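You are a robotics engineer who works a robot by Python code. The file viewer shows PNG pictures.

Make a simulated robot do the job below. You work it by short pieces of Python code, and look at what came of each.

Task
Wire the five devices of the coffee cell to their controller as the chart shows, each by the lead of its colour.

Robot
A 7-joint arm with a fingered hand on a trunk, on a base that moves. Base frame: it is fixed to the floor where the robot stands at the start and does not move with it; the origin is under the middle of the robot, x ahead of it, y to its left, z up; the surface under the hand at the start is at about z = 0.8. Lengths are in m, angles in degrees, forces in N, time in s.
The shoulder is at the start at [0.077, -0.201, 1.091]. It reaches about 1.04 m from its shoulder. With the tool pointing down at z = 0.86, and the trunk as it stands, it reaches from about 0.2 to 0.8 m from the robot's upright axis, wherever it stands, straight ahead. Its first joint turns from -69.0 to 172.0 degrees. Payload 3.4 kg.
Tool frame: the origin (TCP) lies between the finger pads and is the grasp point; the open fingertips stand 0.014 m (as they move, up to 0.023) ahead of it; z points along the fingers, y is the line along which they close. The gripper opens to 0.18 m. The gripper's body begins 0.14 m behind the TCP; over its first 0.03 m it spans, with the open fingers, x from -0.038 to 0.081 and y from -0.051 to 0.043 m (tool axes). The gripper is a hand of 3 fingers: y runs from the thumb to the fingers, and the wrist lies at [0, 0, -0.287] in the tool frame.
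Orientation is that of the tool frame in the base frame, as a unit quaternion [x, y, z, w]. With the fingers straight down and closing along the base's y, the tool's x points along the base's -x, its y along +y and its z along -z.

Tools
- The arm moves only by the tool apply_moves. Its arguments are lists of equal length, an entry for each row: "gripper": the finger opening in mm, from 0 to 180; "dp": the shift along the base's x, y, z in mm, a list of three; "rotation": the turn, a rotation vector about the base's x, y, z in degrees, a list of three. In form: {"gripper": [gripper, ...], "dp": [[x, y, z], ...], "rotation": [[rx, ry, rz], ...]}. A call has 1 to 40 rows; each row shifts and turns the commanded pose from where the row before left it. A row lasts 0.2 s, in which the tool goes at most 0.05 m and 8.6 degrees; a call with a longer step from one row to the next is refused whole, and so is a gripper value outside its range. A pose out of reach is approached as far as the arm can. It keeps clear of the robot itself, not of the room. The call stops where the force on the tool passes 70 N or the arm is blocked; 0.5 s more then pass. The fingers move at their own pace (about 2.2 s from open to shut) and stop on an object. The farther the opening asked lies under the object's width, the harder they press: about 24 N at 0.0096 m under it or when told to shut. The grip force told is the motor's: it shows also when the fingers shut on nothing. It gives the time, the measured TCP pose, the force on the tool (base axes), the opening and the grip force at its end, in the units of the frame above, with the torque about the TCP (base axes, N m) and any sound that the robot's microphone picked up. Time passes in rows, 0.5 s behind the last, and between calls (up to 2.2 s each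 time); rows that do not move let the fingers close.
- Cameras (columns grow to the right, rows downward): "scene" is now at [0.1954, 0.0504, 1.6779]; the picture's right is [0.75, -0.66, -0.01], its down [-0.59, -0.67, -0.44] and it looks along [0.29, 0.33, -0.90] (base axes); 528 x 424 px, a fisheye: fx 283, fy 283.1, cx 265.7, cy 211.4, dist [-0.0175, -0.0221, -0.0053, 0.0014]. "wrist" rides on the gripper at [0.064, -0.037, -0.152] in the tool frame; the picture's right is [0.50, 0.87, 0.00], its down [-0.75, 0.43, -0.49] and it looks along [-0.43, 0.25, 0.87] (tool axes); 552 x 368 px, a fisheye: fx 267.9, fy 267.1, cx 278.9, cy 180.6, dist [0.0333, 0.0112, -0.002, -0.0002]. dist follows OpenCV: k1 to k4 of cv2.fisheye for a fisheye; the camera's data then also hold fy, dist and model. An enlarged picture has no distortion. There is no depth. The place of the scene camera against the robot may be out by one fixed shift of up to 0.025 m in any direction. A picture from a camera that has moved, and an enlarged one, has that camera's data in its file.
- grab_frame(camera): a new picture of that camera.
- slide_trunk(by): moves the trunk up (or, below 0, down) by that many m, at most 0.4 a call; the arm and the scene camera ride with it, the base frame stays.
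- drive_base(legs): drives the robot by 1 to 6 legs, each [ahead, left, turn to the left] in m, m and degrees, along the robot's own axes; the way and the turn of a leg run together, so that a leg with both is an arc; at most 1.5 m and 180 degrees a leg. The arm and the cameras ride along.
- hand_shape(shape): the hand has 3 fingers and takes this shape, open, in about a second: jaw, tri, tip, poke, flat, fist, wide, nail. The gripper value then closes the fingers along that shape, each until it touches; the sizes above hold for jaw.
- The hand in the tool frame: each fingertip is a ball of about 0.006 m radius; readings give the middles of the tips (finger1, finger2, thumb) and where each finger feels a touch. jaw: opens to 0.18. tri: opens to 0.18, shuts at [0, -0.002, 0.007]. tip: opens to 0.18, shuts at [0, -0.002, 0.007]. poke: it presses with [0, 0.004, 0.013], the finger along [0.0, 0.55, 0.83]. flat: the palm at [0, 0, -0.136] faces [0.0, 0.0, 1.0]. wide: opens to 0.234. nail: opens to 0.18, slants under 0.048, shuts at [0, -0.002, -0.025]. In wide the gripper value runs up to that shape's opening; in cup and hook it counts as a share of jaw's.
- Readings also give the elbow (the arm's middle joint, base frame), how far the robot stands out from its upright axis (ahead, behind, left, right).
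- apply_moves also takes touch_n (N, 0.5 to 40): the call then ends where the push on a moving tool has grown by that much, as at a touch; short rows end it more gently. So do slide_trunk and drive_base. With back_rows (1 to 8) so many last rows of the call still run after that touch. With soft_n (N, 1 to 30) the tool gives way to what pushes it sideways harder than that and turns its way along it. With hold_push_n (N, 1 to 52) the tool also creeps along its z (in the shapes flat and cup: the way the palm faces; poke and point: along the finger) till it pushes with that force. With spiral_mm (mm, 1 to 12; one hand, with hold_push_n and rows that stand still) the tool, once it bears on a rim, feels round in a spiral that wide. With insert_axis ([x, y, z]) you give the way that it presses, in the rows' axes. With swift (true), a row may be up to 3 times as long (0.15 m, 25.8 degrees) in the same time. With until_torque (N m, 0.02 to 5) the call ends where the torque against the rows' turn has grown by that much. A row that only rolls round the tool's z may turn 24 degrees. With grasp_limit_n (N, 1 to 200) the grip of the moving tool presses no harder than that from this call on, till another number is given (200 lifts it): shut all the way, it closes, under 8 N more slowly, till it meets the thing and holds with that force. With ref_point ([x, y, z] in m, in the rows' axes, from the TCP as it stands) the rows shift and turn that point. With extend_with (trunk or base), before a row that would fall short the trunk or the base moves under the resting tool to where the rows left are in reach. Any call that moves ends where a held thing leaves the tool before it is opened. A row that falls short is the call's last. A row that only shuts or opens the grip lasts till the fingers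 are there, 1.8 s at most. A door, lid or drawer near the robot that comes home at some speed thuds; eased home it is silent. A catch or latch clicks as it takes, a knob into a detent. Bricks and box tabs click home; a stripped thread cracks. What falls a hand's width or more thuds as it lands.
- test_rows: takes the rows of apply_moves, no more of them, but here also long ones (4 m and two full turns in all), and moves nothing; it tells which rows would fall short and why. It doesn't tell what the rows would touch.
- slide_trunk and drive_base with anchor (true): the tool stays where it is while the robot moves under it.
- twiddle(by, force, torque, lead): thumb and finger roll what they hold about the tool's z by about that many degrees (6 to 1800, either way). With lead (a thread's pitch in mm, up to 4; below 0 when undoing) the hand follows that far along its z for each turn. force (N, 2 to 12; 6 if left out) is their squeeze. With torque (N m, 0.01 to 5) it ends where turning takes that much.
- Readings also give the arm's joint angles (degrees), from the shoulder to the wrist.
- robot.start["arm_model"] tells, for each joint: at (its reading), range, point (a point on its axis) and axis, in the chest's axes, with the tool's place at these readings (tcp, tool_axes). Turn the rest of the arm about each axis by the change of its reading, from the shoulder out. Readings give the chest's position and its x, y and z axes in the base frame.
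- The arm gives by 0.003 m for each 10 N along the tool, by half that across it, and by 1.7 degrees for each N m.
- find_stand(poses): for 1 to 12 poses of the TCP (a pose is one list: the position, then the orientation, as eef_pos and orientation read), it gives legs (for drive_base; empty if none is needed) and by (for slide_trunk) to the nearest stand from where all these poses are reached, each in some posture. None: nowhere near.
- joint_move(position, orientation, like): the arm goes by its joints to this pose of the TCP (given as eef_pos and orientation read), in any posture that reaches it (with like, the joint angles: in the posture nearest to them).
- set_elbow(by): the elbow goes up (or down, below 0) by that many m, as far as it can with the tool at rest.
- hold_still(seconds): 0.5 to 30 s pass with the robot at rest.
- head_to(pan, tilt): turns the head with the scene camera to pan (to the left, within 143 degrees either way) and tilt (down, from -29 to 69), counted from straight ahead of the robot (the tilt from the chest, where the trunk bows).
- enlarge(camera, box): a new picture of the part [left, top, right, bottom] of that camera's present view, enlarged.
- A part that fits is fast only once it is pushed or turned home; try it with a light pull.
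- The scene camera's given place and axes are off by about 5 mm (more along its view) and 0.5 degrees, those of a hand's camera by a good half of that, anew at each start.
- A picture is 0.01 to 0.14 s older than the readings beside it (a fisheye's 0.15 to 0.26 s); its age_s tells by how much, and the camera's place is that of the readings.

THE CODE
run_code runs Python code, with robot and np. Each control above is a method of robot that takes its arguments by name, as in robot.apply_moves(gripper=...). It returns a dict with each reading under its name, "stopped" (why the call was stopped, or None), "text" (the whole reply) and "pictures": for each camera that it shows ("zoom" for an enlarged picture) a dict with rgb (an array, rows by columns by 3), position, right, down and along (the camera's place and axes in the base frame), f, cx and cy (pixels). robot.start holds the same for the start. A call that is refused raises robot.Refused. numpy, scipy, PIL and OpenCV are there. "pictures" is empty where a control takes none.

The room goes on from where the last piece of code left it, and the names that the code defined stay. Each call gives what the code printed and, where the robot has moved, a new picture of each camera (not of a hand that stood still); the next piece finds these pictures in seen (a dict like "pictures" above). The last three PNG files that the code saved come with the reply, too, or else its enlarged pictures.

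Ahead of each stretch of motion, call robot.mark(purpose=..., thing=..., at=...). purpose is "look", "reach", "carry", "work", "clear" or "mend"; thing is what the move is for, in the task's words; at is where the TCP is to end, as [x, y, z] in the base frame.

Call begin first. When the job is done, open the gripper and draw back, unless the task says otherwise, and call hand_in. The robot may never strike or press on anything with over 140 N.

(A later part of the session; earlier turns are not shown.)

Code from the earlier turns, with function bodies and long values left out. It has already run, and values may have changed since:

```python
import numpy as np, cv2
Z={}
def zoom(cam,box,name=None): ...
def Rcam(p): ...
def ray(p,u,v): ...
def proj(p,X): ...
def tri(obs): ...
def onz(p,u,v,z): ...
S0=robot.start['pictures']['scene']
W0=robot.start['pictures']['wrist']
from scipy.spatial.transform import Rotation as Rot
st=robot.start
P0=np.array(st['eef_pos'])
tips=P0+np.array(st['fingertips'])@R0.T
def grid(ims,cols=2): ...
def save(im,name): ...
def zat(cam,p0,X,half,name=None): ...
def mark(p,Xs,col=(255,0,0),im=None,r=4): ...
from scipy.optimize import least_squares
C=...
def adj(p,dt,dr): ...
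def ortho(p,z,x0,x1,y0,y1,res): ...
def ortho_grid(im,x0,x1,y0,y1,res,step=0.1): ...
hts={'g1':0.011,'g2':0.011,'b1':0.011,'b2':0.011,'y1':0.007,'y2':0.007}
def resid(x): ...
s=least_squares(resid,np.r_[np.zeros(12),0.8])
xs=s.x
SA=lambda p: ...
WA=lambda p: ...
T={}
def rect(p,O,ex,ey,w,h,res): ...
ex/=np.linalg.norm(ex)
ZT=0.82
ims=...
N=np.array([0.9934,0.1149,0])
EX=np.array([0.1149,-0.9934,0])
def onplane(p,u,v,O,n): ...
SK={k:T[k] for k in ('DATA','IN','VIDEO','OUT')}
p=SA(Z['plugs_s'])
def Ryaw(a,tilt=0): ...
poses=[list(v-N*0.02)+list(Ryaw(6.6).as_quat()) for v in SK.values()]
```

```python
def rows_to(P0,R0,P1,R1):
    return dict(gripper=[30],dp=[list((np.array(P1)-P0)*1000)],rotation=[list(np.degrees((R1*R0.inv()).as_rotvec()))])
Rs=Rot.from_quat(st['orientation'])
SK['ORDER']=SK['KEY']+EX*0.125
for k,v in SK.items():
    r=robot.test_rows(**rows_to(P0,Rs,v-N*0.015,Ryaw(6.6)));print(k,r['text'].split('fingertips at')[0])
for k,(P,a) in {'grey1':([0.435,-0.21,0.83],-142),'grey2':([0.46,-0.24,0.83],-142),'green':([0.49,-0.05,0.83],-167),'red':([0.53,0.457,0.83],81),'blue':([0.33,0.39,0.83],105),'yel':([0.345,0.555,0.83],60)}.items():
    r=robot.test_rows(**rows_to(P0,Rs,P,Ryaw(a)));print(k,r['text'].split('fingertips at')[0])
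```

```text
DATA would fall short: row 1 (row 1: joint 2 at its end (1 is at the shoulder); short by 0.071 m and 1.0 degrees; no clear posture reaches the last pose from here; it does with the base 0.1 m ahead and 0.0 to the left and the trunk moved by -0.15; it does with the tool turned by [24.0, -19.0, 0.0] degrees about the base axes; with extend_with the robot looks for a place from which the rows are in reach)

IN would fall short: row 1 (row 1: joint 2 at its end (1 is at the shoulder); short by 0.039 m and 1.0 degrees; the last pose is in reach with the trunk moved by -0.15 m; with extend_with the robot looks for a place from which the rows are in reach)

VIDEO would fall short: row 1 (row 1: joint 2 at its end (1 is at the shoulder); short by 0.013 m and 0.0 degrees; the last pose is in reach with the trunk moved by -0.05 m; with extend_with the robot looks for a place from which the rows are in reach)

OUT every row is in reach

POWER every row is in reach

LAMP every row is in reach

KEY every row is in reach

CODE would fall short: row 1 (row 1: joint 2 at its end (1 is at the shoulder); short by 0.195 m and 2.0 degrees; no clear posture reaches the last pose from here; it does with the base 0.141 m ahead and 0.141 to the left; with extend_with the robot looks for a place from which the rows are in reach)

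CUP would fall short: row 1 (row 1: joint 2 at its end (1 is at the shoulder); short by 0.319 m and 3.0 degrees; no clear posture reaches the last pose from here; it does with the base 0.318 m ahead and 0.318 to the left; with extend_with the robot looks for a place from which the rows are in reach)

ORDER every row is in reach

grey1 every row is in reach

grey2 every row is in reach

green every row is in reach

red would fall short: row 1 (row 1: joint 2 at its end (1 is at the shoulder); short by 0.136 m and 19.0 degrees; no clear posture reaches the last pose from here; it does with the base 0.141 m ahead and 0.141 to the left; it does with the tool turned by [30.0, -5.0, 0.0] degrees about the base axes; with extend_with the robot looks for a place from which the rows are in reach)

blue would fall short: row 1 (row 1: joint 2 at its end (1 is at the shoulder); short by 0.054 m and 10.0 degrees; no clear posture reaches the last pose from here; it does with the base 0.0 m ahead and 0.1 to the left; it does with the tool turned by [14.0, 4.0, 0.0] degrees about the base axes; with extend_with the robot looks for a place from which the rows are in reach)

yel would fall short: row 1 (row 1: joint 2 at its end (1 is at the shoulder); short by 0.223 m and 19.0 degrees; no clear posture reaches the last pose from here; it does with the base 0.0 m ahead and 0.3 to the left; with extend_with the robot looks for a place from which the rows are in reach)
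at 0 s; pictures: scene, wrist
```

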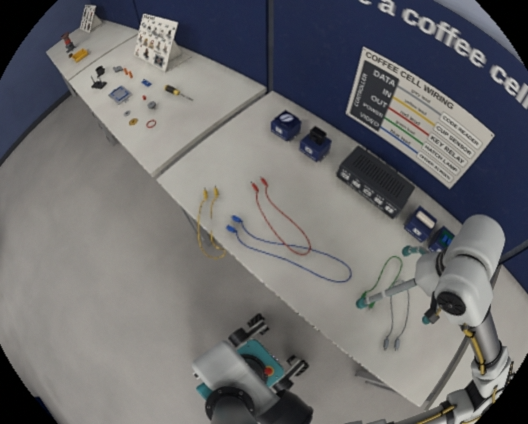

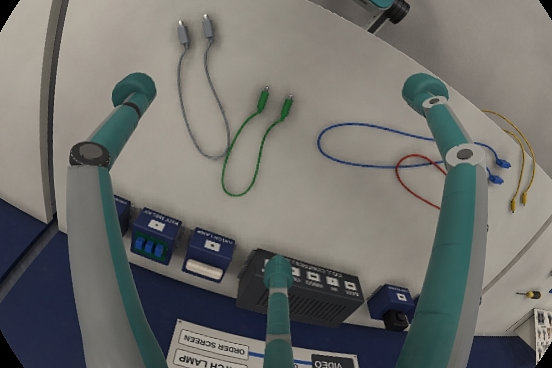

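```python
cur=dict(robot.start)
LOG=[]
def upd(r,show=True):
    global cur
    cur=r;LOG.append(r)
    if show:
        keys=['clock','stopped','eef_pos','ft_force','moment','opening','grasp_force','fingertips','joint angles']
        print({k:r.get(k) for k in keys},'yaw/tilt',yawtilt(r))
        std=('clock','eef_pos','orientation','ft_force','moment','opening','grasp_force','shape','fingertips','joint angles','elbow','trunk travel','robot x','stands out','chest','head pan')
        for l in r['text'].split('\n'):
            if not l.startswith(std): print('  >',l)
    return r
def PR(r=None):
    r=r or cur
    return np.array(r['eef_pos'],float),Rot.from_quat(r['orientation'])
def yawtilt(r):
    return np.round((Rot.from_quat(r['orientation'])*Rot.from_quat([0,1,0,0]).inv()).as_euler('ZYX',degrees=True),2)
def smooth_s(n):
    # eased progress, 0..1 in n rows
    if n<=2: return np.linspace(0,1,n+1)
    k=min(3,(n-1)//2);w=np.ones(n)
    for i in range(k): w[i]=w[-1-i]=(i+1)/(k+1)
    return np.r_[0,np.cumsum(w)/w.sum()]
def path_rows(Pf,Rf,gf,vmax=0.04,wmax=8.3,nmin=1):
    # Pf,Rf,gf: functions of s in 0..1
    ss=np.linspace(0,1,201);P=np.array([Pf(s) for s in ss]);Rr=[Rf(s) for s in ss]
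    c=np.array([max(np.linalg.norm(P[i+1]-P[i])/vmax,np.degrees((Rr[i+1]*Rr[i].inv()).magnitude())/wmax,1e-9) for i in range(200)])
    cc=np.r_[0,np.cumsum(c)];n=max(nmin,int(np.ceil(cc[-1])))
    while np.max(np.diff(smooth_s(n)))*cc[-1]>1.0: n+=1
    s=np.interp(smooth_s(n)*cc[-1],cc,ss)
    dp=[list((Pf(s[i+1])-Pf(s[i]))*1000) for i in range(n)]
    ro=[list(np.degrees((Rf(s[i+1])*Rf(s[i]).inv()).as_rotvec())) for i in range(n)]
    return dict(gripper=[float(gf(x)) for x in s[1:]],dp=dp,rotation=ro)
def bez(pts):
    pts=[np.array(p,float) for p in pts]
    def f(s):
        q=pts
        while len(q)>1: q=[a*(1-s)+b*s for a,b in zip(q[:-1],q[1:])]
        return q[0]
    return f
def rotf(Ra,Rb,dyaw=None,s0=0,s1=1):
    # turn from Ra to Rb; dyaw picks the way round
    if dyaw is None: dyaw=0
    Rm=Rot.from_euler('z',dyaw,degrees=True)
    res=((Rm*Ra).inv()*Rb).as_rotvec()
    def f(s):
        t=np.clip((s-s0)/(s1-s0),0,1)
        return Rot.from_euler('z',dyaw*t,degrees=True)*Ra*Rot.from_rotvec(res*t)
    return f
def plan(P1,R1=None,g=None,via=(),dyaw=None,vmax=0.04,s0=0,s1=1,nmin=1):
    Pa,Ra=PR();R1=Ra if R1 is None else R1
    gf=g if callable(g) else (lambda s:g)
    return path_rows(bez([Pa,*via,P1]),rotf(Ra,R1,dyaw,s0,s1),gf,vmax,nmin=nmin)
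robot.mark(purpose='reach',thing='green lead plug',at=[0.486,-0.05,0.83])
r=upd(robot.hand_shape(shape='nail'))
rows=plan([0.48,-0.06,0.98],Ryaw(-70),g=24,dyaw=-70)
print(len(rows['dp']))
r=upd(robot.apply_moves(**rows))
```

```text
{'clock': 0.9, 'stopped': None, 'eef_pos': [0.4659, -0.0754, 1.0764], 'ft_force': [0.1, -1.2, 0.9], 'moment': [-0.02, -0.04, 0.01], 'opening': 0.1799, 'grasp_force': 0.1, 'fingertips': [[0.0828, 0.0479, 0.007], [-0.0839, 0.0481, 0.0062], [0.0002, -0.0963, 0.0073]], 'joint angles': [117.4, 34.1, -61.4, 117.6, 122.2, -115.1, 4.3]} yaw/tilt [0.   0.   0.11]
12
{'clock': 4.6, 'stopped': None, 'eef_pos': [0.4821, -0.0594, 0.9804], 'ft_force': [0.5, -0.6, -0.2], 'moment': [0.0, -0.01, 0.01], 'opening': 0.0227, 'grasp_force': 0.1, 'fingertips': [[0.0144, 0.0092, -0.0248], [-0.0149, 0.0093, -0.0257], [-0.0008, -0.0176, -0.0235]], 'joint angles': [128.5, 36.9, -88.3, 123.6, 118.2, -92.9, 67.8]} yaw/tilt [-70.05   0.28  -0.2 ]
  > joints allow a turn about the tool's z of: [130.0, -240.0]
at 5 s; pictures: scene, wrist
```

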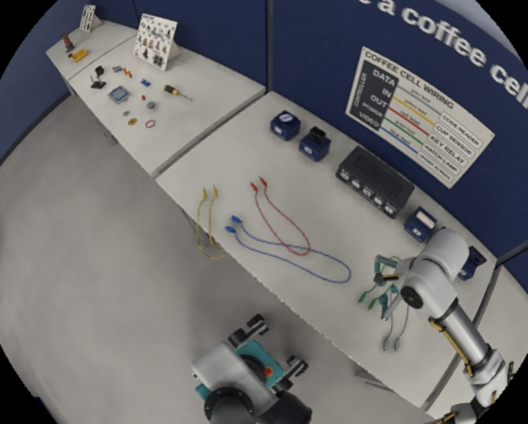

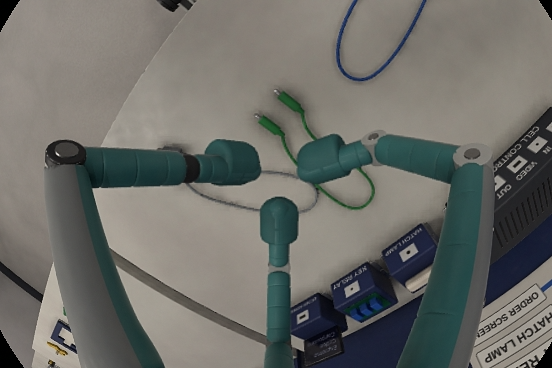

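```python
S1=seen['scene'];W1=seen['wrist'];P1,R1=PR()
tp=P1+R1.apply(cur['fingertips'])
a=zoom('scene',[365,245,435,325],'hand_s');b=zoom('wrist',[200,110,360,270],'hand_w');c=zoom('wrist',[275,320,360,368],'order_w')
save(grid([mark(SA(a),tp),mark(WA(b),tp),c['rgb']],3),'a.png')
print(S1['position'],S0['position'])
```

```text
[0.1989 0.0505 1.6748] [0.1954 0.0504 1.6779]
at 5 s; pictures: a.png
```

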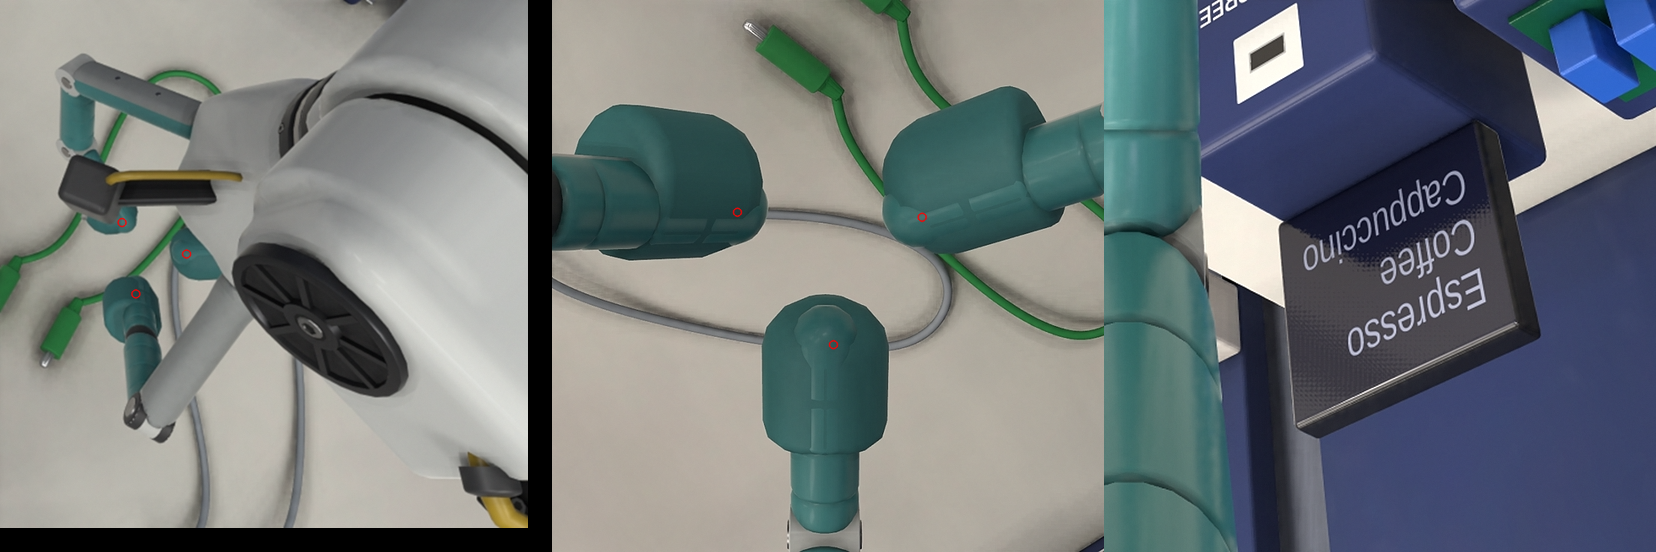

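```python
def fprofile(p,P,R,ang,res=0.0003):
    e=R.apply([np.cos(np.radians(ang)),np.sin(np.radians(ang)),0]);zz=R.apply([0,0,1])
    im=rect(p,P+e*0.05-zz*0.055,e,-zz,0.16,0.19,res).copy()
    for r_ in np.arange(-0.02,0.13,0.02):
        c=int((r_+0.03)/res);cv2.line(im,(c,0),(c,im.shape[0]),(255,255,0) if abs(r_)>1e-6 else (255,0,0),1);cv2.putText(im,f'{r_*1000:.0f}',(c+2,12),0,0.4,(255,0,0),1)
    for z_ in np.arange(-0.14,0.04,0.02):
        c=int((z_+0.15)/res);cv2.line(im,(0,c),(im.shape[1],c),(255,255,0) if abs(z_)>1e-6 else (255,0,0),1);cv2.putText(im,f'{z_*1000:.0f}',(2,c-2),0,0.4,(255,0,0),1)
    return im
save(grid([fprofile(WA(W1),P1,R1,-90),fprofile(WA(W1),P1,R1,30),fprofile(WA(W0),P0,Rs,-90)],3),'a.png')
```

```text
at 5 s; pictures: a.png
```

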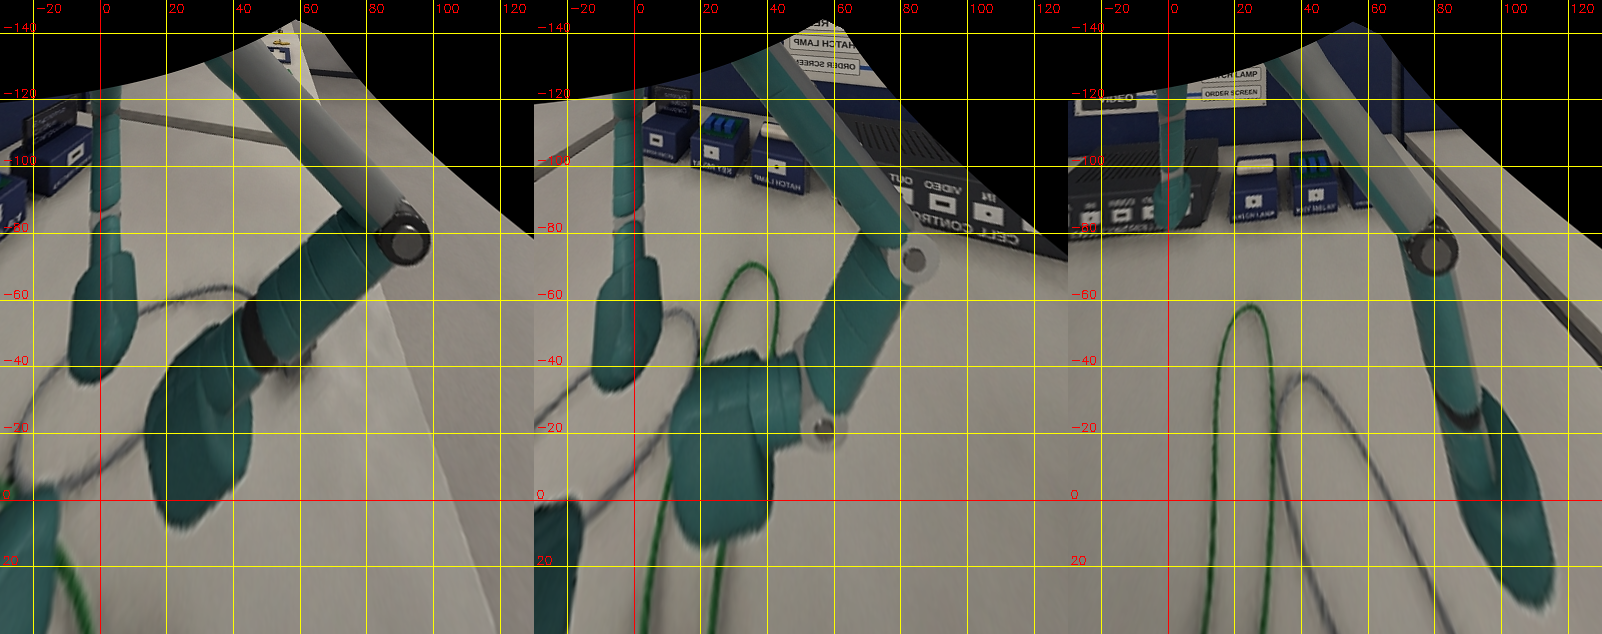

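```python
r=upd(robot.hand_shape(shape='tip'))
rows=plan([0.485,-0.055,0.92],Ryaw(-130),g=22,dyaw=-60)
print(len(rows['dp']))
r=upd(robot.apply_moves(**rows))
```

```text
{'clock': 5.5, 'stopped': None, 'eef_pos': [0.4821, -0.0594, 0.9805], 'ft_force': [-0.1, -0.4, -0.2], 'moment': [-0.01, 0.01, 0.01], 'opening': 0.1785, 'grasp_force': 0.1, 'fingertips': [[0.0818, 0.048, 0.0071], [-0.0825, 0.0482, 0.0075], [0.0007, -0.0946, 0.0076]], 'joint angles': [128.5, 36.9, -88.2, 123.6, 118.2, -92.9, 67.8]} yaw/tilt [-70.05   0.28  -0.2 ]
11
{'clock': 8.2, 'stopped': None, 'eef_pos': [0.4841, -0.0548, 0.9189], 'ft_force': [0.6, -0.7, -0.3], 'moment': [-0.02, -0.03, 0.0], 'opening': 0.0212, 'grasp_force': 0.0, 'fingertips': [[0.0147, 0.009, 0.0067], [-0.0158, 0.0087, 0.0088], [0.0005, -0.0176, 0.0077]], 'joint angles': [128.5, 35.7, -99.4, 126.7, 112.5, -83.1, 127.3]} yaw/tilt [-129.58   -0.41   -0.2 ]
  > joints allow a turn about the tool's z of: [80.0, -300.0]
at 8 s; pictures: scene, wrist
```

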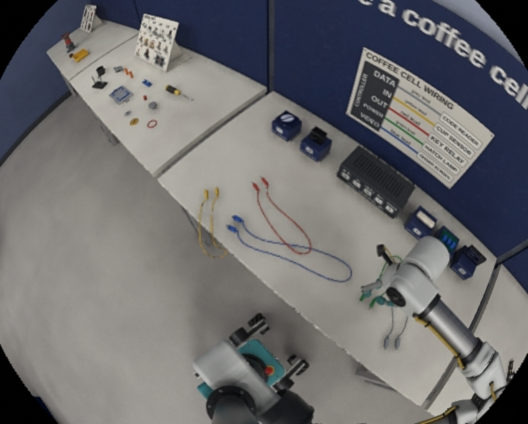

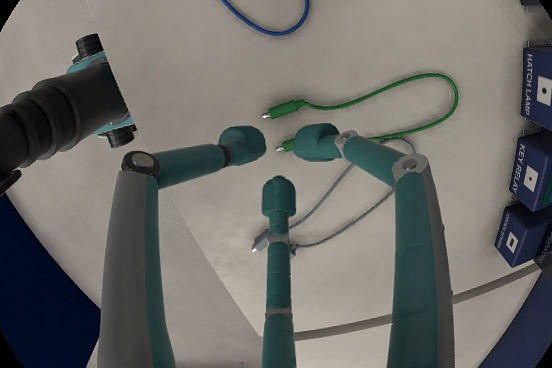

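```python
S2=seen['scene'];W2=seen['wrist'];P2,R2=PR()
tp=P2+R2.apply(cur['fingertips'])
save(grid([fprofile(WA(W2),P2,R2,-90),fprofile(WA(W2),P2,R2,30)],2),'a.png')
a=zoom('scene',[350,255,420,325],'hand_s2');b=zoom('wrist',[210,85,350,225],'hand_w2');c=zoom('scene',[400,200,495,295],'dev_r_s2')
save(grid([mark(SA(a),tp),mark(WA(b),tp),c['rgb']],3),'b.png')
```

```text
at 8 s; pictures: a.png, b.png
```

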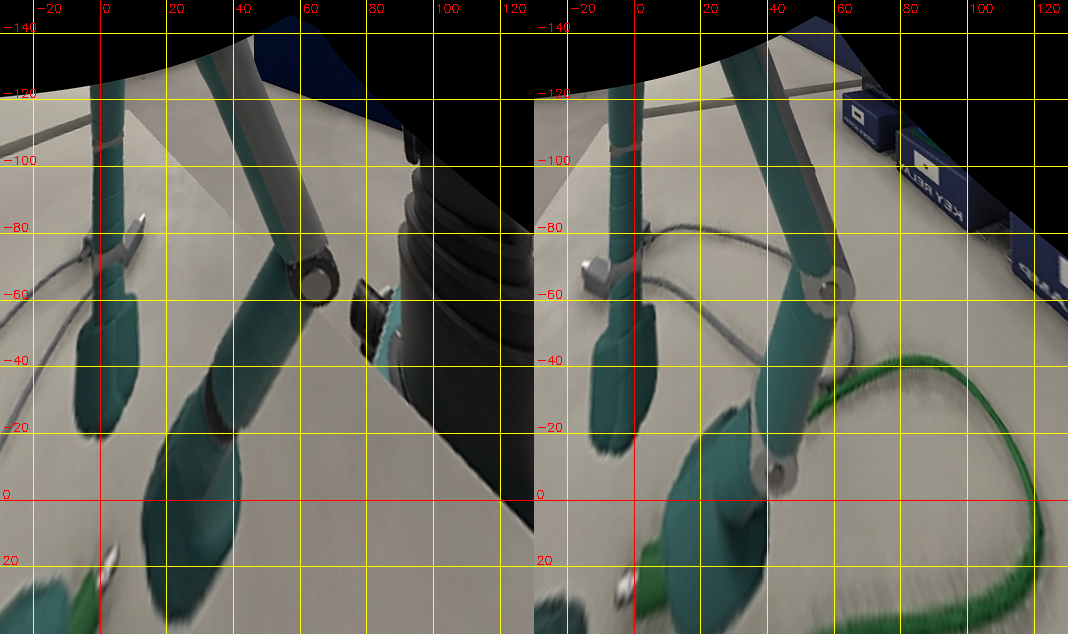

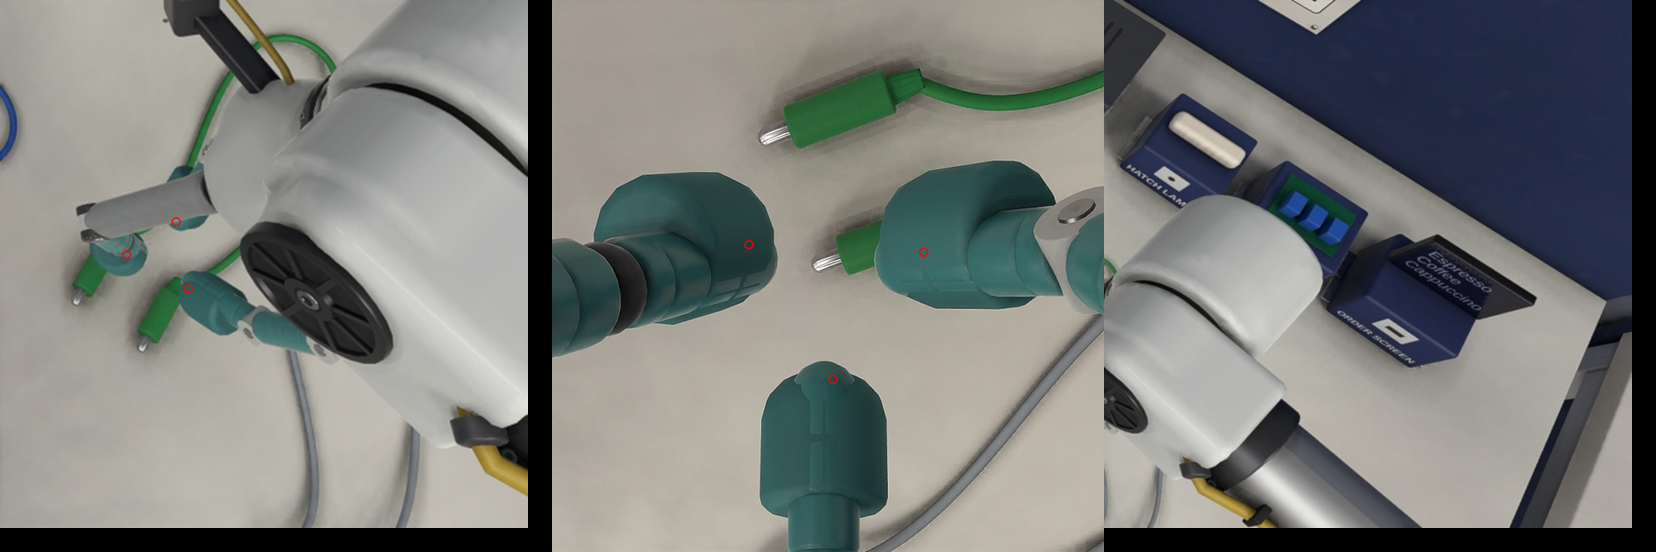

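```python
AM=robot.start['arm_model']
q0=np.array(AM['at']);AX=np.array(AM['axis']);AX/=np.linalg.norm(AX,axis=1)[:,None];PT=np.array(AM['point']);LIM=np.array(AM['range'])
TA=np.array(AM['tool_axes']).T
def fk(q,chest=None,full=False):
    cp,cR=chest if chest is not None else (np.array(cur['chest position']),np.array(cur['chest axes']).T)
    R=np.eye(3);t=np.zeros(3);pts=[];axs=[]
    for i in range(7):
        pts.append(R@PT[i]+t);axs.append(R@AX[i])
        Ri=Rot.from_rotvec(AX[i]*np.radians(q[i]-q0[i])).as_matrix()
        t=t+R@(PT[i]-Ri@PT[i]);R=R@Ri
    P=cp+cR@(R@np.array(AM['tcp'])+t);Rt=cR@R@TA
    if full: return P,Rt,cp+np.array(pts)@cR.T,np.array(axs)@cR.T
    return P,Rt
P,Rt,pts,_=fk(cur['joint angles'],full=True);print(P,cur['eef_pos'],np.degrees((Rot.from_matrix(Rt)*PR()[1].inv()).magnitude()));print(pts,cur['elbow'],cur['chest position'],cur['trunk travel left (down, up)'])
def ik(P,R,qi,chest=None,it=60,cent=0.0):
    q=np.array(qi,float);Rm=R.as_matrix();mid=LIM.mean(1);hw=(LIM[:,1]-LIM[:,0])/2
    for k in range(it):
        p,Rt,pts,axs=fk(q,chest,True)
        e=np.r_[P-p,0.3*Rot.from_matrix(Rm@Rt.T).as_rotvec()]
        J=np.r_[np.cross(axs,p-pts).T,0.3*axs.T]
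        Ji=J.T@np.linalg.inv(J@J.T+1e-4*np.eye(6));dq=Ji@e
        if cent and k<it-8: dq+=(np.eye(7)-Ji@J)@(-cent*((q-mid)/hw)**7)
        dq*=min(1,0.3/max(np.abs(dq).max(),1e-9))
        q=np.clip(q+np.degrees(dq),LIM[:,0],LIM[:,1])
    return q,np.linalg.norm(e)
# hand frame for the leaned grip: a = heading of the plug's tip, th = lean back, az = tool azimuth of the finger that is on top
def Rgrip(a,th,az=270,roll=0):
    return Rot.from_euler('z',a,degrees=True)*Rot.from_euler('x',roll,degrees=True)*Rot.from_euler('y',-th,degrees=True)*Rot.from_quat([0,1,0,0])*Rot.from_euler('z',180-az,degrees=True)
print(Rgrip(0,45).as_matrix())
rng=np.random.default_rng(0)
def best(P,R,chest=None,n=8):
    out=[]
    for i in range(n):
        qi=cur['joint angles'] if i==0 else rng.uniform(LIM[:,0],LIM[:,1])*0.8
        q,e=ik(np.array(P),R,qi,chest,cent=0.2)
        if e<0.002: out.append((round(float(np.min(np.minimum(q-LIM[:,0],LIM[:,1]-q))),1),np.round(q)))
    return sorted(out,key=lambda x:-x[0])[:2]
for th in (30,40,50):
    for az in (270,30,150):
        print(th,az,best([0.49,-0.05,0.835],Rgrip(-167.5,th,az)))
print(best(SK['LAMP']-N*0.02,Rgrip(6.6,45)))
```

```text
[ 0.4806 -0.0522  0.9213] [0.4841, -0.0548, 0.9189] 0.29836556797387487
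[[ 0.0759 -0.1263  1.0922]
 [ 0.0758 -0.2012  1.0923]
 [ 0.1589 -0.2685  1.1359]
 [ 0.3712 -0.4     1.2417]
 [ 0.4056 -0.287   1.2393]
 [ 0.4816 -0.0503  1.2085]
 [ 0.4814 -0.0506  1.1535]] [0.3701, -0.4008, 1.2438] [0.0606, -0.004, 1.0952] [-0.2, 0.342]
[[-0.     -0.7071  0.7071]
 [-1.      0.      0.    ]
 [-0.     -0.7071 -0.7071]]
30 270 [(18.7, array([ 113.,   23., -103.,   97.,  126.,  -96.,   59.])), (14.9, array([ 109.,   22., -109.,   77.,  -59.,  100., -140.]))]
30 30 [(18.5, array([ 113.,   23., -103.,   97.,  126.,  -97.,  -61.])), (17.7, array([ 112.,   23., -101.,   97.,  125.,  -97.,  -60.]))]
30 150 [(19.1, array([ 114.,   21., -117.,   78.,  -54.,   96.,  -23.])), (17.2, array([ 112.,   21., -113.,   78.,  -57.,   98.,  -22.]))]
40 270 [(11.8, array([ 111.,   17., -106.,   85.,  133., -103.,   53.]))]
40 30 [(11.8, array([ 111.,   17., -106.,   85.,  133., -103.,  -67.])), (11.7, array([ 111.,   17., -106.,   85.,  133., -103.,  -66.]))]
40 150 [(10.5, array([ 111.,   16., -119.,   67.,  -49.,  105.,  -28.])), (7.7, array([ 121.,   11., -121.,   83.,  144.,  -95.,  164.]))]
50 270 [(3.8, array([ 109.,   11., -109.,   73.,  139., -111.,   49.])), (3.8, array([ 109.,   11., -109.,   73.,  139., -111.,   49.]))]
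50 30 [(3.8, array([ 109.,   11., -109.,   73.,  139., -111.,  -71.])), (3.8, array([ 109.,   11., -109.,   73.,  139., -111.,  -71.]))]
50 150 [(8.4, array([ 115.,    7., -121.,   71.,  147., -107.,  162.])), (1.6, array([ 107.,   11., -122.,   56.,  -44.,  113.,  -33.]))]
[(39.3, array([ 110.,   33., -102.,   96., -125.,   61.,   70.])), (31.0, array([ 104.,   35., -107.,  113.,   40.,  -66.,  -92.]))]
at 8 s; pictures: none, as the robot has not moved
```

```python
w=WA(W2)
a=zat('wrist',w,[0.487,-0.05,0.826],30,'gl_w2');b=zat('wrist',w,[0.445,-0.23,0.83],30,'grey_w3');c=zat('wrist',w,SK['KEY'],25,'key_w2');d=zat('wrist',w,SK['LAMP'],20,'lamp_w2');e=zat('wrist',w,SK['ORDER'],22,'order_w2');f=zat('wrist',W0,SK['ORDER'],22) 
save(grid([i['rgb'] for i in (a,b,c,d,e)]+[Z['green_w']['rgb']],3),'a.png')
print(W2['position'],R2.inv().apply(W2['position']-P2),R1.inv().apply(W1['position']-P1),Rs.inv().apply(W0['position']-P0))
for W_,R_ in((W0,Rs),(W1,R1),(W2,R2)): print(R_.inv().apply(Rcam(W_).T).ravel())
print(cur['orientation'])
```

```text
[0.4963 0.0179 1.0717] [ 0.0627 -0.0374 -0.1531] [ 0.0642 -0.0385 -0.1521] [ 0.0609 -0.0368 -0.151 ]
[ 0.4999  0.8661 -0.0019 -0.7545  0.4344 -0.4919 -0.4252  0.2473  0.8706]
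[ 0.5001  0.866   0.0006 -0.753   0.4352 -0.4935 -0.4276  0.2463  0.8698]
[ 0.4972  0.8676  0.0024 -0.7543  0.4336 -0.4929 -0.4287  0.2433  0.8701]
[0.905, 0.426, -0.004, 0.0]
at 8 s; pictures: a.png
```

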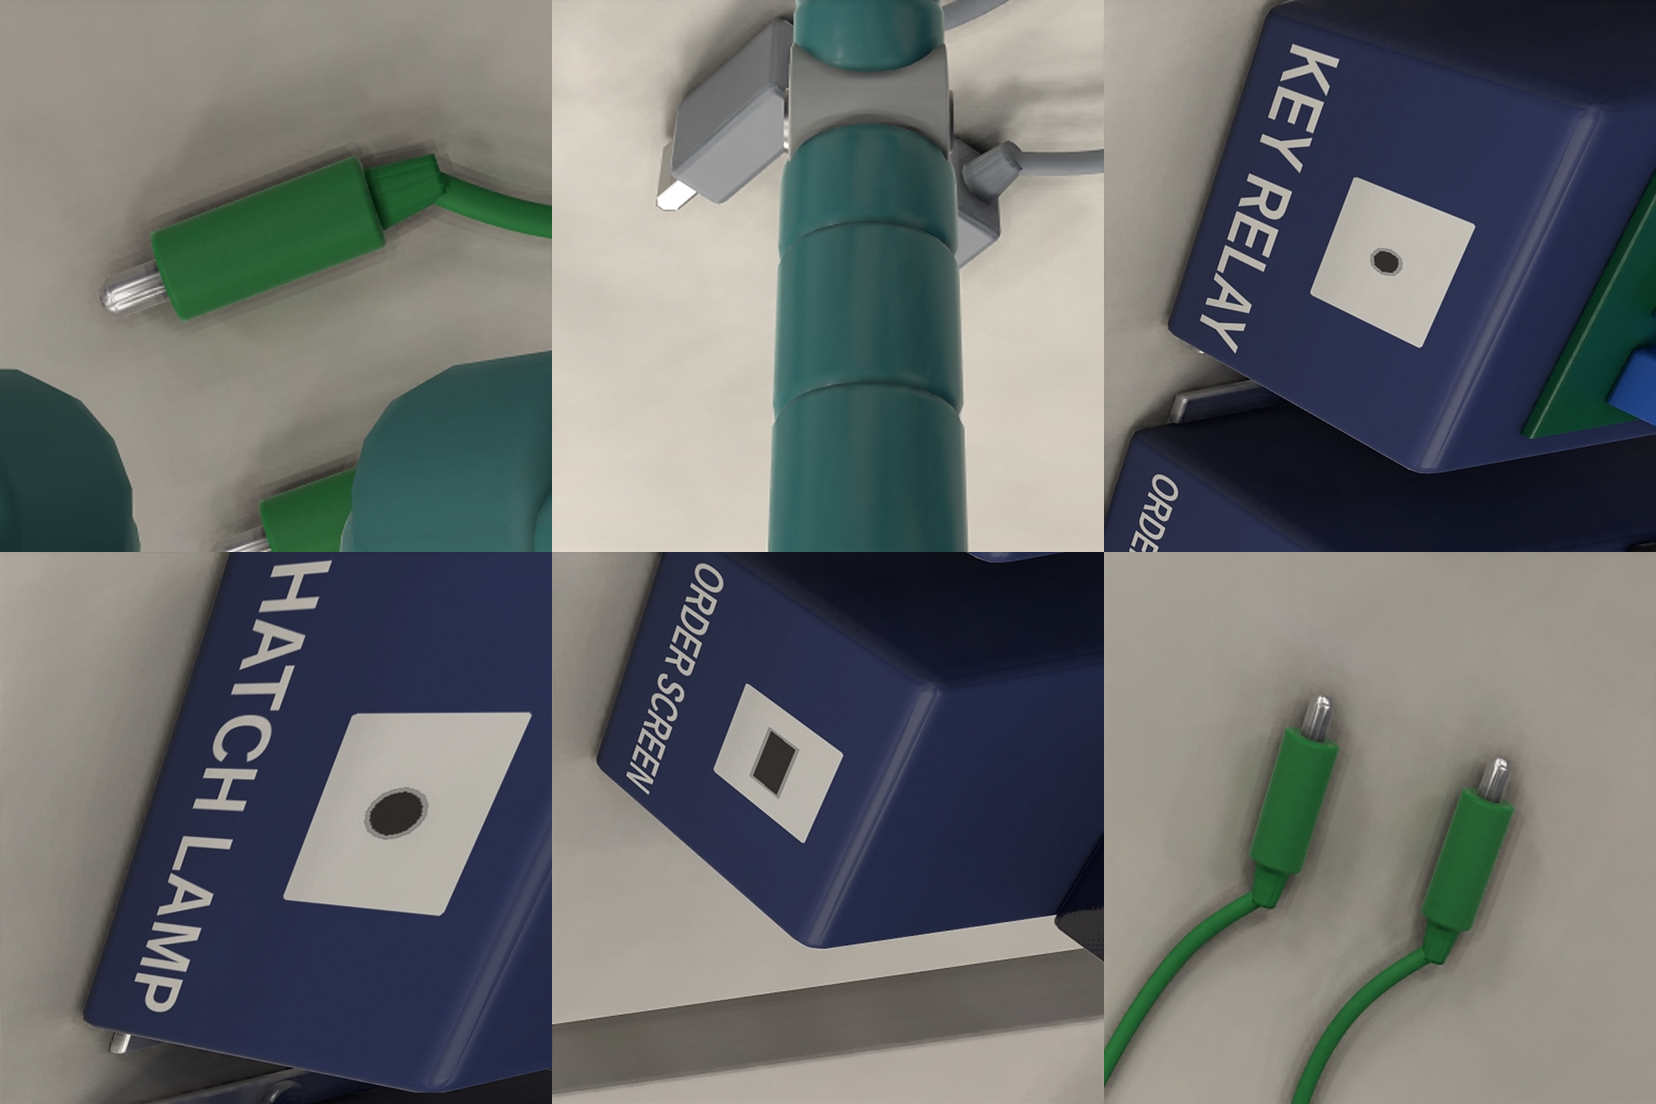

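```python
Z['ctrl_s']
OBS=[] # (landmark, picture, u, v, sigma)
def ob(l,pn,u,v,s=1.5): OBS.append((l,Z[pn],u,v,s))
for n,(a,u,v,b,u2,v2) in C.items():
    n2={'lamp':'LAMP'}.get(n,n);s_=1.5 if n2 in SK else 3
    ob(n2,a,u,v,s_);ob(n2,b,u2,v2,s_)
ob('LAMP','lamp_w2',396,813-552);ob('KEY','key_w2',1386-1104,262);ob('KEY','dev_r_w',247,206)
ob('ORDER','order_w2',774-552,763-552);ob('ORDER','order_w',1267-1104,52);ob('ORDER','dev_r_s2',1395-1104,331);ob('LAMP','dev_r_s2',1171-1104,179)
ob('grL_tip','green_w',398,206,2);ob('grL_tip','gl_w2',101,299,3);ob('grL_tip','hand_s2',76,304,2)
ob('grL_end','green_w',331,409,2);ob('grL_end','gl_w2',441,175,3)
ob('grR_tip','green_w',220,144,2);ob('grR_tip','hand_w',746-552,23,2);ob('grR_tip','hand_w2',812-552,266,2);ob('grR_tip','hand_s2',142,351,2);ob('grR_tip','hand_s',45,366,2)
ob('grR_end','green_w',161,352,2);ob('grR_end','hand_w',838-552,94,2)
def isw(p): return p['rgb'].shape[1]==552
def camadj(p,x):
    # x: shift and turn in the camera's own axes
    R=Rcam(p);return adj(p,R@x[:3],R@x[3:6])
def vkey(p): return (isw(p),)+tuple(np.round(p['position'],4))
def BA(sv=0.0003,sr=0.05,show=True):
    global XW,XS,LM,VC
    names=sorted({o[0] for o in OBS});views=sorted({vkey(o[1]) for o in OBS})
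    L0=[]
    for n in names:
        L0.append(tri([((camadj(p,XW) if isw(p) else adj(p,XS[:3],XS[3:])),u,v) for l,p,u,v,s in OBS if l==n])[0])
    nv=len(views)
    def res(x):
        xw,xs_=x[:6],x[6:12];V=x[12:12+6*nv].reshape(-1,6);L=x[12+6*nv:].reshape(-1,3);out=[]
        for l,p,u,v,s in OBS:
            q=camadj(p,xw) if isw(p) else adj(p,xs_[:3],xs_[3:])
            k=views.index(vkey(p));q=adj(q,V[k,:3],V[k,3:])
            out+=list((proj(q,L[names.index(l)])-[u,v])/s)
        out+=list(xw[:3]/0.003)+list(xw[3:]/np.radians(.3))+list(xs_[:3]/0.015)+list(xs_[3:]/np.radians(.5))+list((V/np.r_[[sv]*3,[np.radians(sr)]*3]).ravel())
        return np.array(out)
    s=least_squares(res,np.r_[XW,XS,np.zeros(6*nv),np.ravel(L0)],x_scale=0.001)
    XW,XS=s.x[:6],s.x[6:12];V=s.x[12:12+6*nv].reshape(-1,6);LM=dict(zip(names,s.x[12+6*nv:].reshape(-1,3)));VC=dict(zip(views,V))
    if show:
        print('cost',2*s.cost,'XW',XW[:3]*1000,np.degrees(XW[3:]),'XS',XS[:3]*1000,np.degrees(XS[3:]))
        for k,v in VC.items(): print(k[0],np.array(k[1:]),np.round(v[:3]*1000,2),np.round(np.degrees(v[3:]),3))
        for i,o in enumerate(OBS):
            if np.abs(s.fun[2*i:2*i+2]).max()>1.5: print('  res',o[0],isw(o[1]),s.fun[2*i:2*i+2])
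        for n,v in LM.items(): print(n,v)
XW=np.zeros(6);XS=xs[:6].copy()
BA();BA(0.001,0.15)
```

```text
cost 16.51712024603638 XW [-0.5767 -1.0609 -1.2367] [-0.1766  0.2692  0.0412] XS [-7.966   2.9944 -9.7305] [ 0.4804  0.2207 -0.1837]
False [0.1915 0.0505 1.6811] [ 0.01  0.04 -0.01] [ 0.021 -0.001  0.009]
False [0.1954 0.0504 1.6779] [-0.   -0.07  0.01] [-0.027 -0.002 -0.013]
False [0.1989 0.0505 1.6748] [-0.01  0.03 -0.01] [0.011 0.006 0.003]
True [ 0.4051 -0.1123  1.2274] [-0.1   0.07 -0.02] [0.014 0.02  0.005]
True [ 0.4248 -0.0127  1.1329] [ 0.05 -0.22  0.05] [-0.033 -0.01  -0.038]
True [0.4963 0.0179 1.0717] [ 0.05  0.15 -0.02] [ 0.013 -0.006  0.035]
DATA [0.75   0.2808 0.8495]
IN [0.7552 0.2322 0.8491]
KEY [ 0.7961 -0.1585  0.8485]
LAMP [ 0.7838 -0.0417  0.8487]
ORDER [ 0.808  -0.2747  0.8489]
OUT [0.7661 0.135  0.8482]
VIDEO [0.7605 0.1834 0.8488]
b1 [0.3194 0.4202 0.8267]
b2 [0.3551 0.4361 0.8271]
g1 [ 0.4181 -0.2258  0.8194]
g2 [ 0.443  -0.2571  0.8178]
grL_end [ 0.5097 -0.0436  0.8135]
grL_tip [ 0.4653 -0.0527  0.8111]
grR_end [ 0.5167 -0.0815  0.8129]
grR_tip [ 0.473  -0.091   0.8115]
y1 [0.3558 0.5918 0.8174]
y2 [0.3893 0.5728 0.8174]
cost 9.529907784266953 XW [-0.1698 -0.093  -0.5404] [-0.0587  0.1706 -0.0054] XS [-7.9861  5.5678 -9.6366] [ 0.3071  0.214  -0.221 ]
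False [0.1915 0.0505 1.6811] [ 0.01  0.05 -0.01] [ 0.027 -0.006 -0.01 ]
False [0.1954 0.0504 1.6779] [-0.02 -0.08 -0.01] [-0.02   0.016 -0.015]
False [0.1989 0.0505 1.6748] [-0.02  0.06 -0.02] [0.02  0.009 0.005]
True [ 0.4051 -0.1123  1.2274] [-0.32  0.09  0.03] [ 0.017  0.04  -0.015]
True [ 0.4248 -0.0127  1.1329] [ 0.35 -0.54 -0.01] [-0.039 -0.016 -0.1  ]
True [0.4963 0.0179 1.0717] [0.   0.43 0.02] [-0.006 -0.02   0.138]
DATA [0.7506 0.2809 0.8477]
IN [0.7558 0.2322 0.8475]
KEY [ 0.7969 -0.1589  0.8472]
LAMP [ 0.7847 -0.042   0.8473]
ORDER [ 0.8112 -0.2775  0.8457]
OUT [0.7666 0.1349 0.8468]
VIDEO [0.7611 0.1833 0.8473]
b1 [0.3196 0.4206 0.8249]
b2 [0.3554 0.4365 0.8253]
g1 [ 0.4182 -0.2263  0.8185]
g2 [ 0.4432 -0.2578  0.8166]
grL_end [ 0.5096 -0.0439  0.8139]
grL_tip [ 0.4653 -0.053   0.8117]
grR_end [ 0.5162 -0.0819  0.8152]
grR_tip [ 0.4731 -0.0912  0.8121]
y1 [0.3561 0.5922 0.8152]
y2 [0.3897 0.5732 0.8152]
at 8 s; pictures: none, as the robot has not moved
```

```python
BA(show=False)
WA=lambda p:camadj(p,XW)
SA=lambda p:adj(p,XS[:3],XS[3:])
ZT=0.808
G=np.array([0,0.0068,0.0075])
def hd(a): return np.array([np.cos(np.radians(a)),np.sin(np.radians(a)),0])
def tcp_for(X,R,g=None): return np.array(X)-R.apply(G if g is None else g)
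def chk(rows):
    t=robot.test_rows(**rows)['text'].split('fingertips at')[0].strip();print(len(rows['dp']),'rows:',t);return t.startswith('every row')
a=-168.4;pin=LM['grL_end']+hd(a)*0.015;pin[2]=ZT+0.006
Rg=Rgrip(a,42)
rows=plan(tcp_for(pin+[0,0,0.03],Rg),Rg,g=24)
robot.mark(purpose='reach',thing='green lead plug',at=list(tcp_for(pin,Rg)))
if chk(rows): r=upd(robot.apply_moves(**rows))
print(tcp_for(pin+[0,0,0.03],Rg))
```

```text
11 rows: every row is in reach
{'clock': 10.7, 'stopped': None, 'eef_pos': [0.4957, -0.0475, 0.8559], 'ft_force': [-0.1, -1.4, -0.2], 'moment': [-0.04, 0.01, 0.01], 'opening': 0.0224, 'grasp_force': 0.1, 'fingertips': [[0.0159, 0.0091, 0.0073], [-0.0143, 0.0095, 0.0079], [0.0, -0.0184, 0.0083]], 'joint angles': [108.6, 17.7, -98.4, 83.2, 132.3, -109.3, 57.9]} yaw/tilt [-78.88   0.01 -42.04]
  > joints allow a turn about the tool's z of: [140.0, -230.0]
[ 0.4949 -0.0466  0.8541]
at 11 s; pictures: scene, wrist
```

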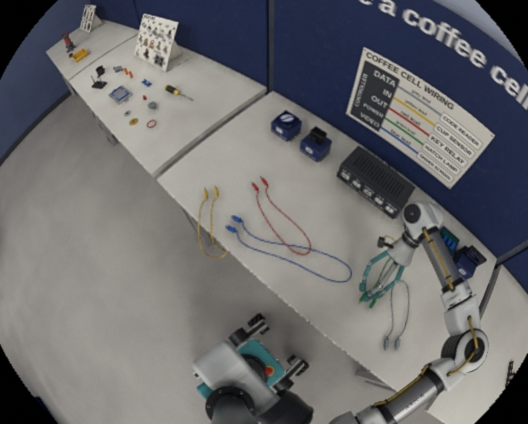

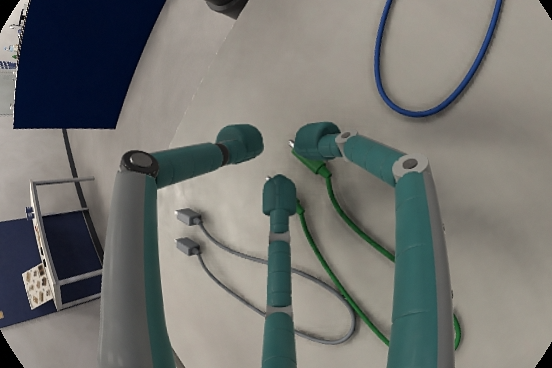

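```python
W3=seen['wrist'];S3=seen['scene'];P3,R3=PR()
tp=P3+R3.apply(cur['fingertips'])
a=zoom('wrist',[250,120,350,220],'gl_w3');b=zoom('wrist',[165,195,235,265],'grey_w4');c=zoom('scene',[350,265,400,315],'hand_s3')
L=[LM[k] for k in ('grL_tip','grL_end','grR_tip','grR_end','g1','g2')]
save(grid([mark(WA(a),L,(255,255,0),mark(WA(a),tp)),mark(WA(b),L),mark(SA(c),L,(255,255,0),mark(SA(c),tp))],3),'a.png')
print(R3.inv().apply(W3['position']-P3))
```

```text
[ 0.0643 -0.0352 -0.1527]
at 11 s; pictures: a.png
```

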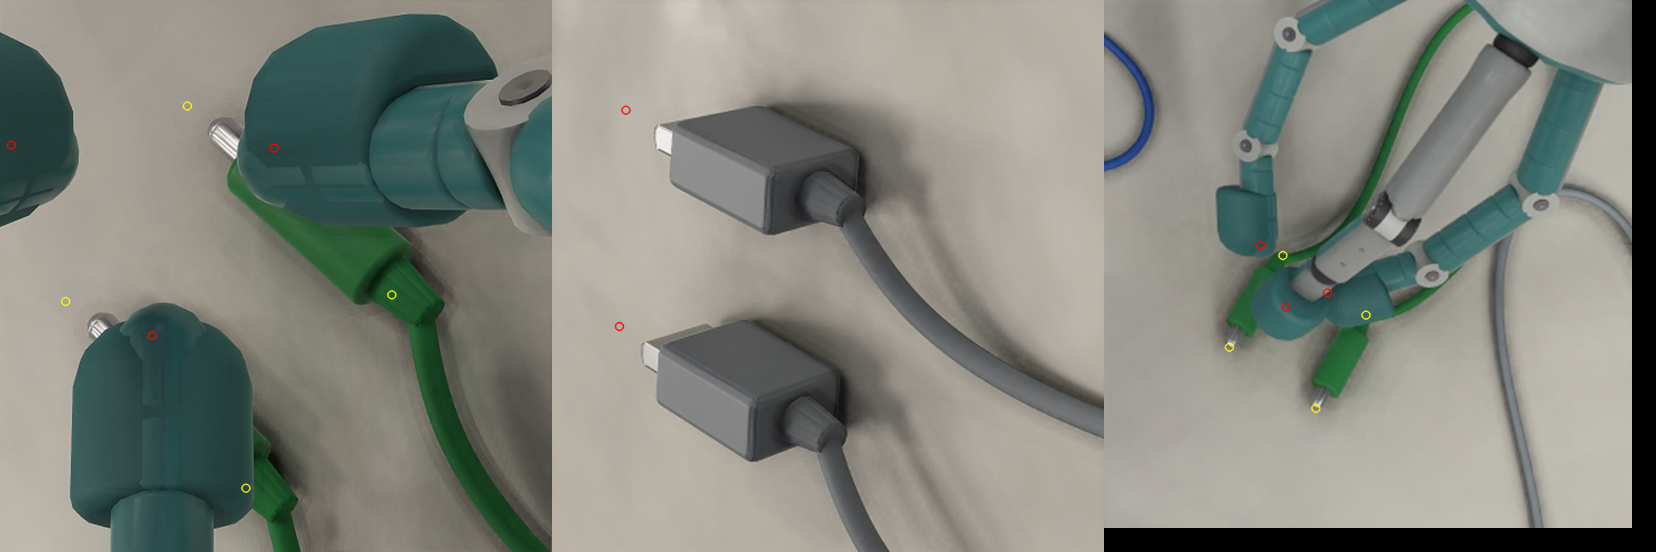

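```python
CT=np.array([0.064,-0.037,-0.152])
RC=np.mean([ (R_.inv().as_matrix()@Rcam(W_)) for W_,R_ in((W0,Rs),(W1,R1),(W2,R2),(W3,R3))],0);print(RC.T)
RCn=np.array([[0.5,0.866,0],[-0.7537,0.4351,-0.4925],[-0.4265,0.2462,0.8703]]).T;U,_,Vt=np.linalg.svd(RCn);RCn=U@Vt
def tool_from_cam(W):
    R=Rcam(W)@RCn.T;return W['position']-R@CT,Rot.from_matrix(R)
reads=[P0,np.array(LOG[0]['eef_pos']),P1,np.array(LOG[2]['eef_pos']),P2,P3]
d1=np.array([0.48,-0.06,0.98])-reads[1];d2=np.array([0.485,-0.055,0.92])-reads[3];d3=tcp_for(pin+[0,0,0.03],Rg)-P2
cm=np.cumsum([np.zeros(3),d1,d2,d3],0)
for c_,P_,W_,R_ in zip(cm,(P0,P1,P2,P3),(W0,W1,W2,W3),(Rs,R1,R2,R3)):
    pc,rc=tool_from_cam(W_);print(P_-c_,pc-c_,np.degrees((rc*R_.inv()).as_rotvec()),np.round((rc*Rot.from_quat([0,1,0,0]).inv()).as_euler('ZYX',degrees=True),2))
ob('grL_tip','gl_w3',214,123,3);ob('grL_end','gl_w3',429,311,3);ob('grR_tip','gl_w3',94,319,3);ob('grR_end','gl_w3',284,507,3)
ob('grL_tip','hand_s3',1231-1104,346,2);ob('grR_tip','hand_s3',1317-1104,407,2)
BA();BA(0.001,0.2)
```

```text
[[ 0.4992  0.8665  0.0003]
 [-0.7538  0.4345 -0.4929]
 [-0.4272  0.2458  0.8701]]
[ 0.4663 -0.0755  1.0765] [ 0.4692 -0.0751  1.0755] [ 0.0744  0.0867 -0.0065] [-0.01 -0.03  0.07]
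[ 0.468  -0.0748  1.0768] [ 0.4666 -0.0753  1.0769] [-0.0692 -0.0267  0.0056] [-70.04   0.21  -0.2 ]
[ 0.4671 -0.0746  1.0758] [ 0.4653 -0.0753  1.077 ] [-0.0062  0.1406 -0.1849] [-129.77   -0.51   -0.3 ]
[ 0.4679 -0.0755  1.0776] [ 0.4697 -0.075   1.0769] [-0.0361 -0.0214  0.0177] [-78.86  -0.03 -42.03]
cost 23.206060939220638 XW [-0.0788 -4.0177  2.1566] [-0.1564  0.174  -0.0335] XS [-11.8848   4.4351  -8.4033] [ 0.4518  0.2112 -0.1347]
False [0.1915 0.0505 1.6811] [ 0.02  0.03 -0.  ] [ 0.015 -0.009  0.008]
False [0.1954 0.0504 1.6779] [ 0.   -0.06  0.02] [-0.025 -0.006 -0.012]
False [0.1962 0.0521 1.6787] [-0.04  0.01 -0.01] [ 0.006  0.017 -0.   ]
False [0.1989 0.0505 1.6748] [ 0.    0.02 -0.  ] [ 0.008 -0.     0.003]
True [ 0.4051 -0.1123  1.2274] [-0.12  0.09  0.02] [0.018 0.016 0.011]
True [ 0.4248 -0.0127  1.1329] [ 0.09 -0.21  0.05] [-0.03  -0.016 -0.035]
True [0.4963 0.0179 1.0717] [ 0.08  0.19 -0.1 ] [ 0.022 -0.002  0.035]
True [0.558  0.0302 0.9929] [-0.04 -0.08  0.02] [-0.008  0.004 -0.004]
DATA [0.7538 0.2855 0.8396]
IN [0.759  0.2362 0.8393]
KEY [ 0.7998 -0.1595  0.8407]
LAMP [ 0.7867 -0.0412  0.8413]
ORDER [ 0.812  -0.2772  0.8407]
OUT [0.77   0.1377 0.8386]
VIDEO [0.7644 0.1867 0.8392]
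b1 [0.3173 0.4267 0.8157]
b2 [0.3535 0.4429 0.8161]
g1 [ 0.4176 -0.2281  0.81  ]
g2 [ 0.4428 -0.2598  0.8083]
grL_end [ 0.51   -0.0435  0.804 ]
grL_tip [ 0.465  -0.0528  0.8032]
grR_end [ 0.5177 -0.082   0.8025]
grR_tip [ 0.473  -0.0916  0.803 ]
y1 [0.3541 0.601  0.8058]
y2 [0.3881 0.5817 0.8059]
cost 13.864395675910135 XW [ 0.2783 -2.5781  2.0184] [-0.0156  0.099  -0.0565] XS [-11.8409   7.3022  -6.585 ] [ 0.2737  0.1998 -0.1565]
False [0.1915 0.0505 1.6811] [0.   0.02 0.01] [ 0.028 -0.014 -0.018]
False [0.1954 0.0504 1.6779] [-0.   -0.04 -0.01] [-0.016  0.01  -0.013]
False [0.1962 0.0521 1.6787] [-0.05  0.01 -0.02] [ 0.01   0.031 -0.   ]
False [0.1989 0.0505 1.6748] [-0.01  0.03 -0.01] [0.022 0.005 0.006]
True [ 0.4051 -0.1123  1.2274] [-0.28  0.08  0.36] [ 0.034 -0.02   0.001]
True [ 0.4248 -0.0127  1.1329] [ 0.59 -0.32 -0.04] [-0.015 -0.059 -0.097]
True [0.4963 0.0179 1.0717] [ 0.23  0.46 -0.38] [ 0.023 -0.014  0.21 ]
True [0.558  0.0302 0.9929] [-0.49 -0.24  0.09] [-0.032  0.052 -0.076]
DATA [0.755  0.2862 0.8388]
IN [0.7603 0.2368 0.8387]
KEY [ 0.8021 -0.16    0.8393]
LAMP [ 0.7893 -0.0412  0.8398]
ORDER [ 0.817  -0.2805  0.8374]
OUT [0.7713 0.1381 0.8382]
VIDEO [0.7657 0.1872 0.8386]
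b1 [0.3176 0.4276 0.8151]
b2 [0.354  0.4438 0.8155]
g1 [ 0.4179 -0.2282  0.811 ]
g2 [ 0.4432 -0.26    0.8094]
grL_end [ 0.5103 -0.0436  0.8052]
grL_tip [ 0.4654 -0.0529  0.8043]
grR_end [ 0.518  -0.082   0.8039]
grR_tip [ 0.4734 -0.0916  0.8042]
y1 [0.3546 0.6021 0.8048]
y2 [0.3887 0.5827 0.805 ]
at 11 s; pictures: none, as the robot has not moved
```

```python
ZT=0.798
p=WA(Z['gl_w3']);pc,rc=tool_from_cam(W3)
t_=onz(p,214,123,ZT+0.0056);e_=onz(p,429,311,ZT+0.0056)
a=np.degrees(np.arctan2(*(t_-e_)[1::-1]));pin=e_+hd(a)*0.015
Gw=pc+rc.apply(G);print(t_,e_,np.linalg.norm(t_-e_),a,pin,Gw,P3+R3.apply(G))
d=pin-(Gw+P3+R3.apply(G))/2;print(d)
def lin(d,n,g,rot=(0,0,0)):
    s=np.diff(smooth_s(n))
    return dict(gripper=[g]*n,dp=[list(np.array(d)*1000*x) for x in s],rotation=[list(np.array(rot,float)*x) for x in s])
def cat(*rs): return {k:sum([list(r[k]) for r in rs],[]) for k in ('gripper','dp','rotation')}
def even(d,n,g,rot=(0,0,0)):
    return dict(gripper=[g]*n,dp=[list(np.array(d)*1000/n)]*n,rotation=[list(np.array(rot,float)/n)]*n)
rows=cat(even([d[0],d[1],-0.028],6,24),even([0,0,-0.02],10,24))
r=upd(robot.apply_moves(**rows,touch_n=3))
```

```text
[ 0.4658 -0.0531  0.8036] [ 0.5107 -0.0436  0.8036] 0.04587925321338455 -168.04708481723884 [ 0.4961 -0.0467  0.8036] [ 0.4975 -0.047   0.8451] [ 0.4957 -0.0475  0.8458]
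[-0.0006  0.0006 -0.0419]
{'clock': 13.9, 'stopped': "stopped in row 13: the force on the tool changed by as much as was asked; the commanded pose now lies on the row's line, as far along as the tool got", 'eef_pos': [0.4952, -0.0467, 0.8183], 'ft_force': [-0.1, -0.6, 3.4], 'moment': [0.01, 0.03, -0.02], 'opening': 0.0227, 'grasp_force': 0.1, 'fingertips': [[0.0148, 0.0084, 0.0071], [-0.0151, 0.0081, 0.0071], [0.0, -0.0184, 0.0083]], 'joint angles': [106.0, 17.2, -100.2, 83.0, 129.7, -106.7, 56.5]} yaw/tilt [-78.65   0.08 -41.86]
  > touch: [[0.0124, 0.011, 0.0136], [-0.0135, 0.0114, 0.0144], -]
  > joints allow a turn about the tool's z of: [140.0, -230.0]
  > stopped in row 13: the force on the tool changed by as much as was asked; the commanded pose now lies on the row's line, as far along as the tool got
at 14 s; pictures: scene, wrist
```

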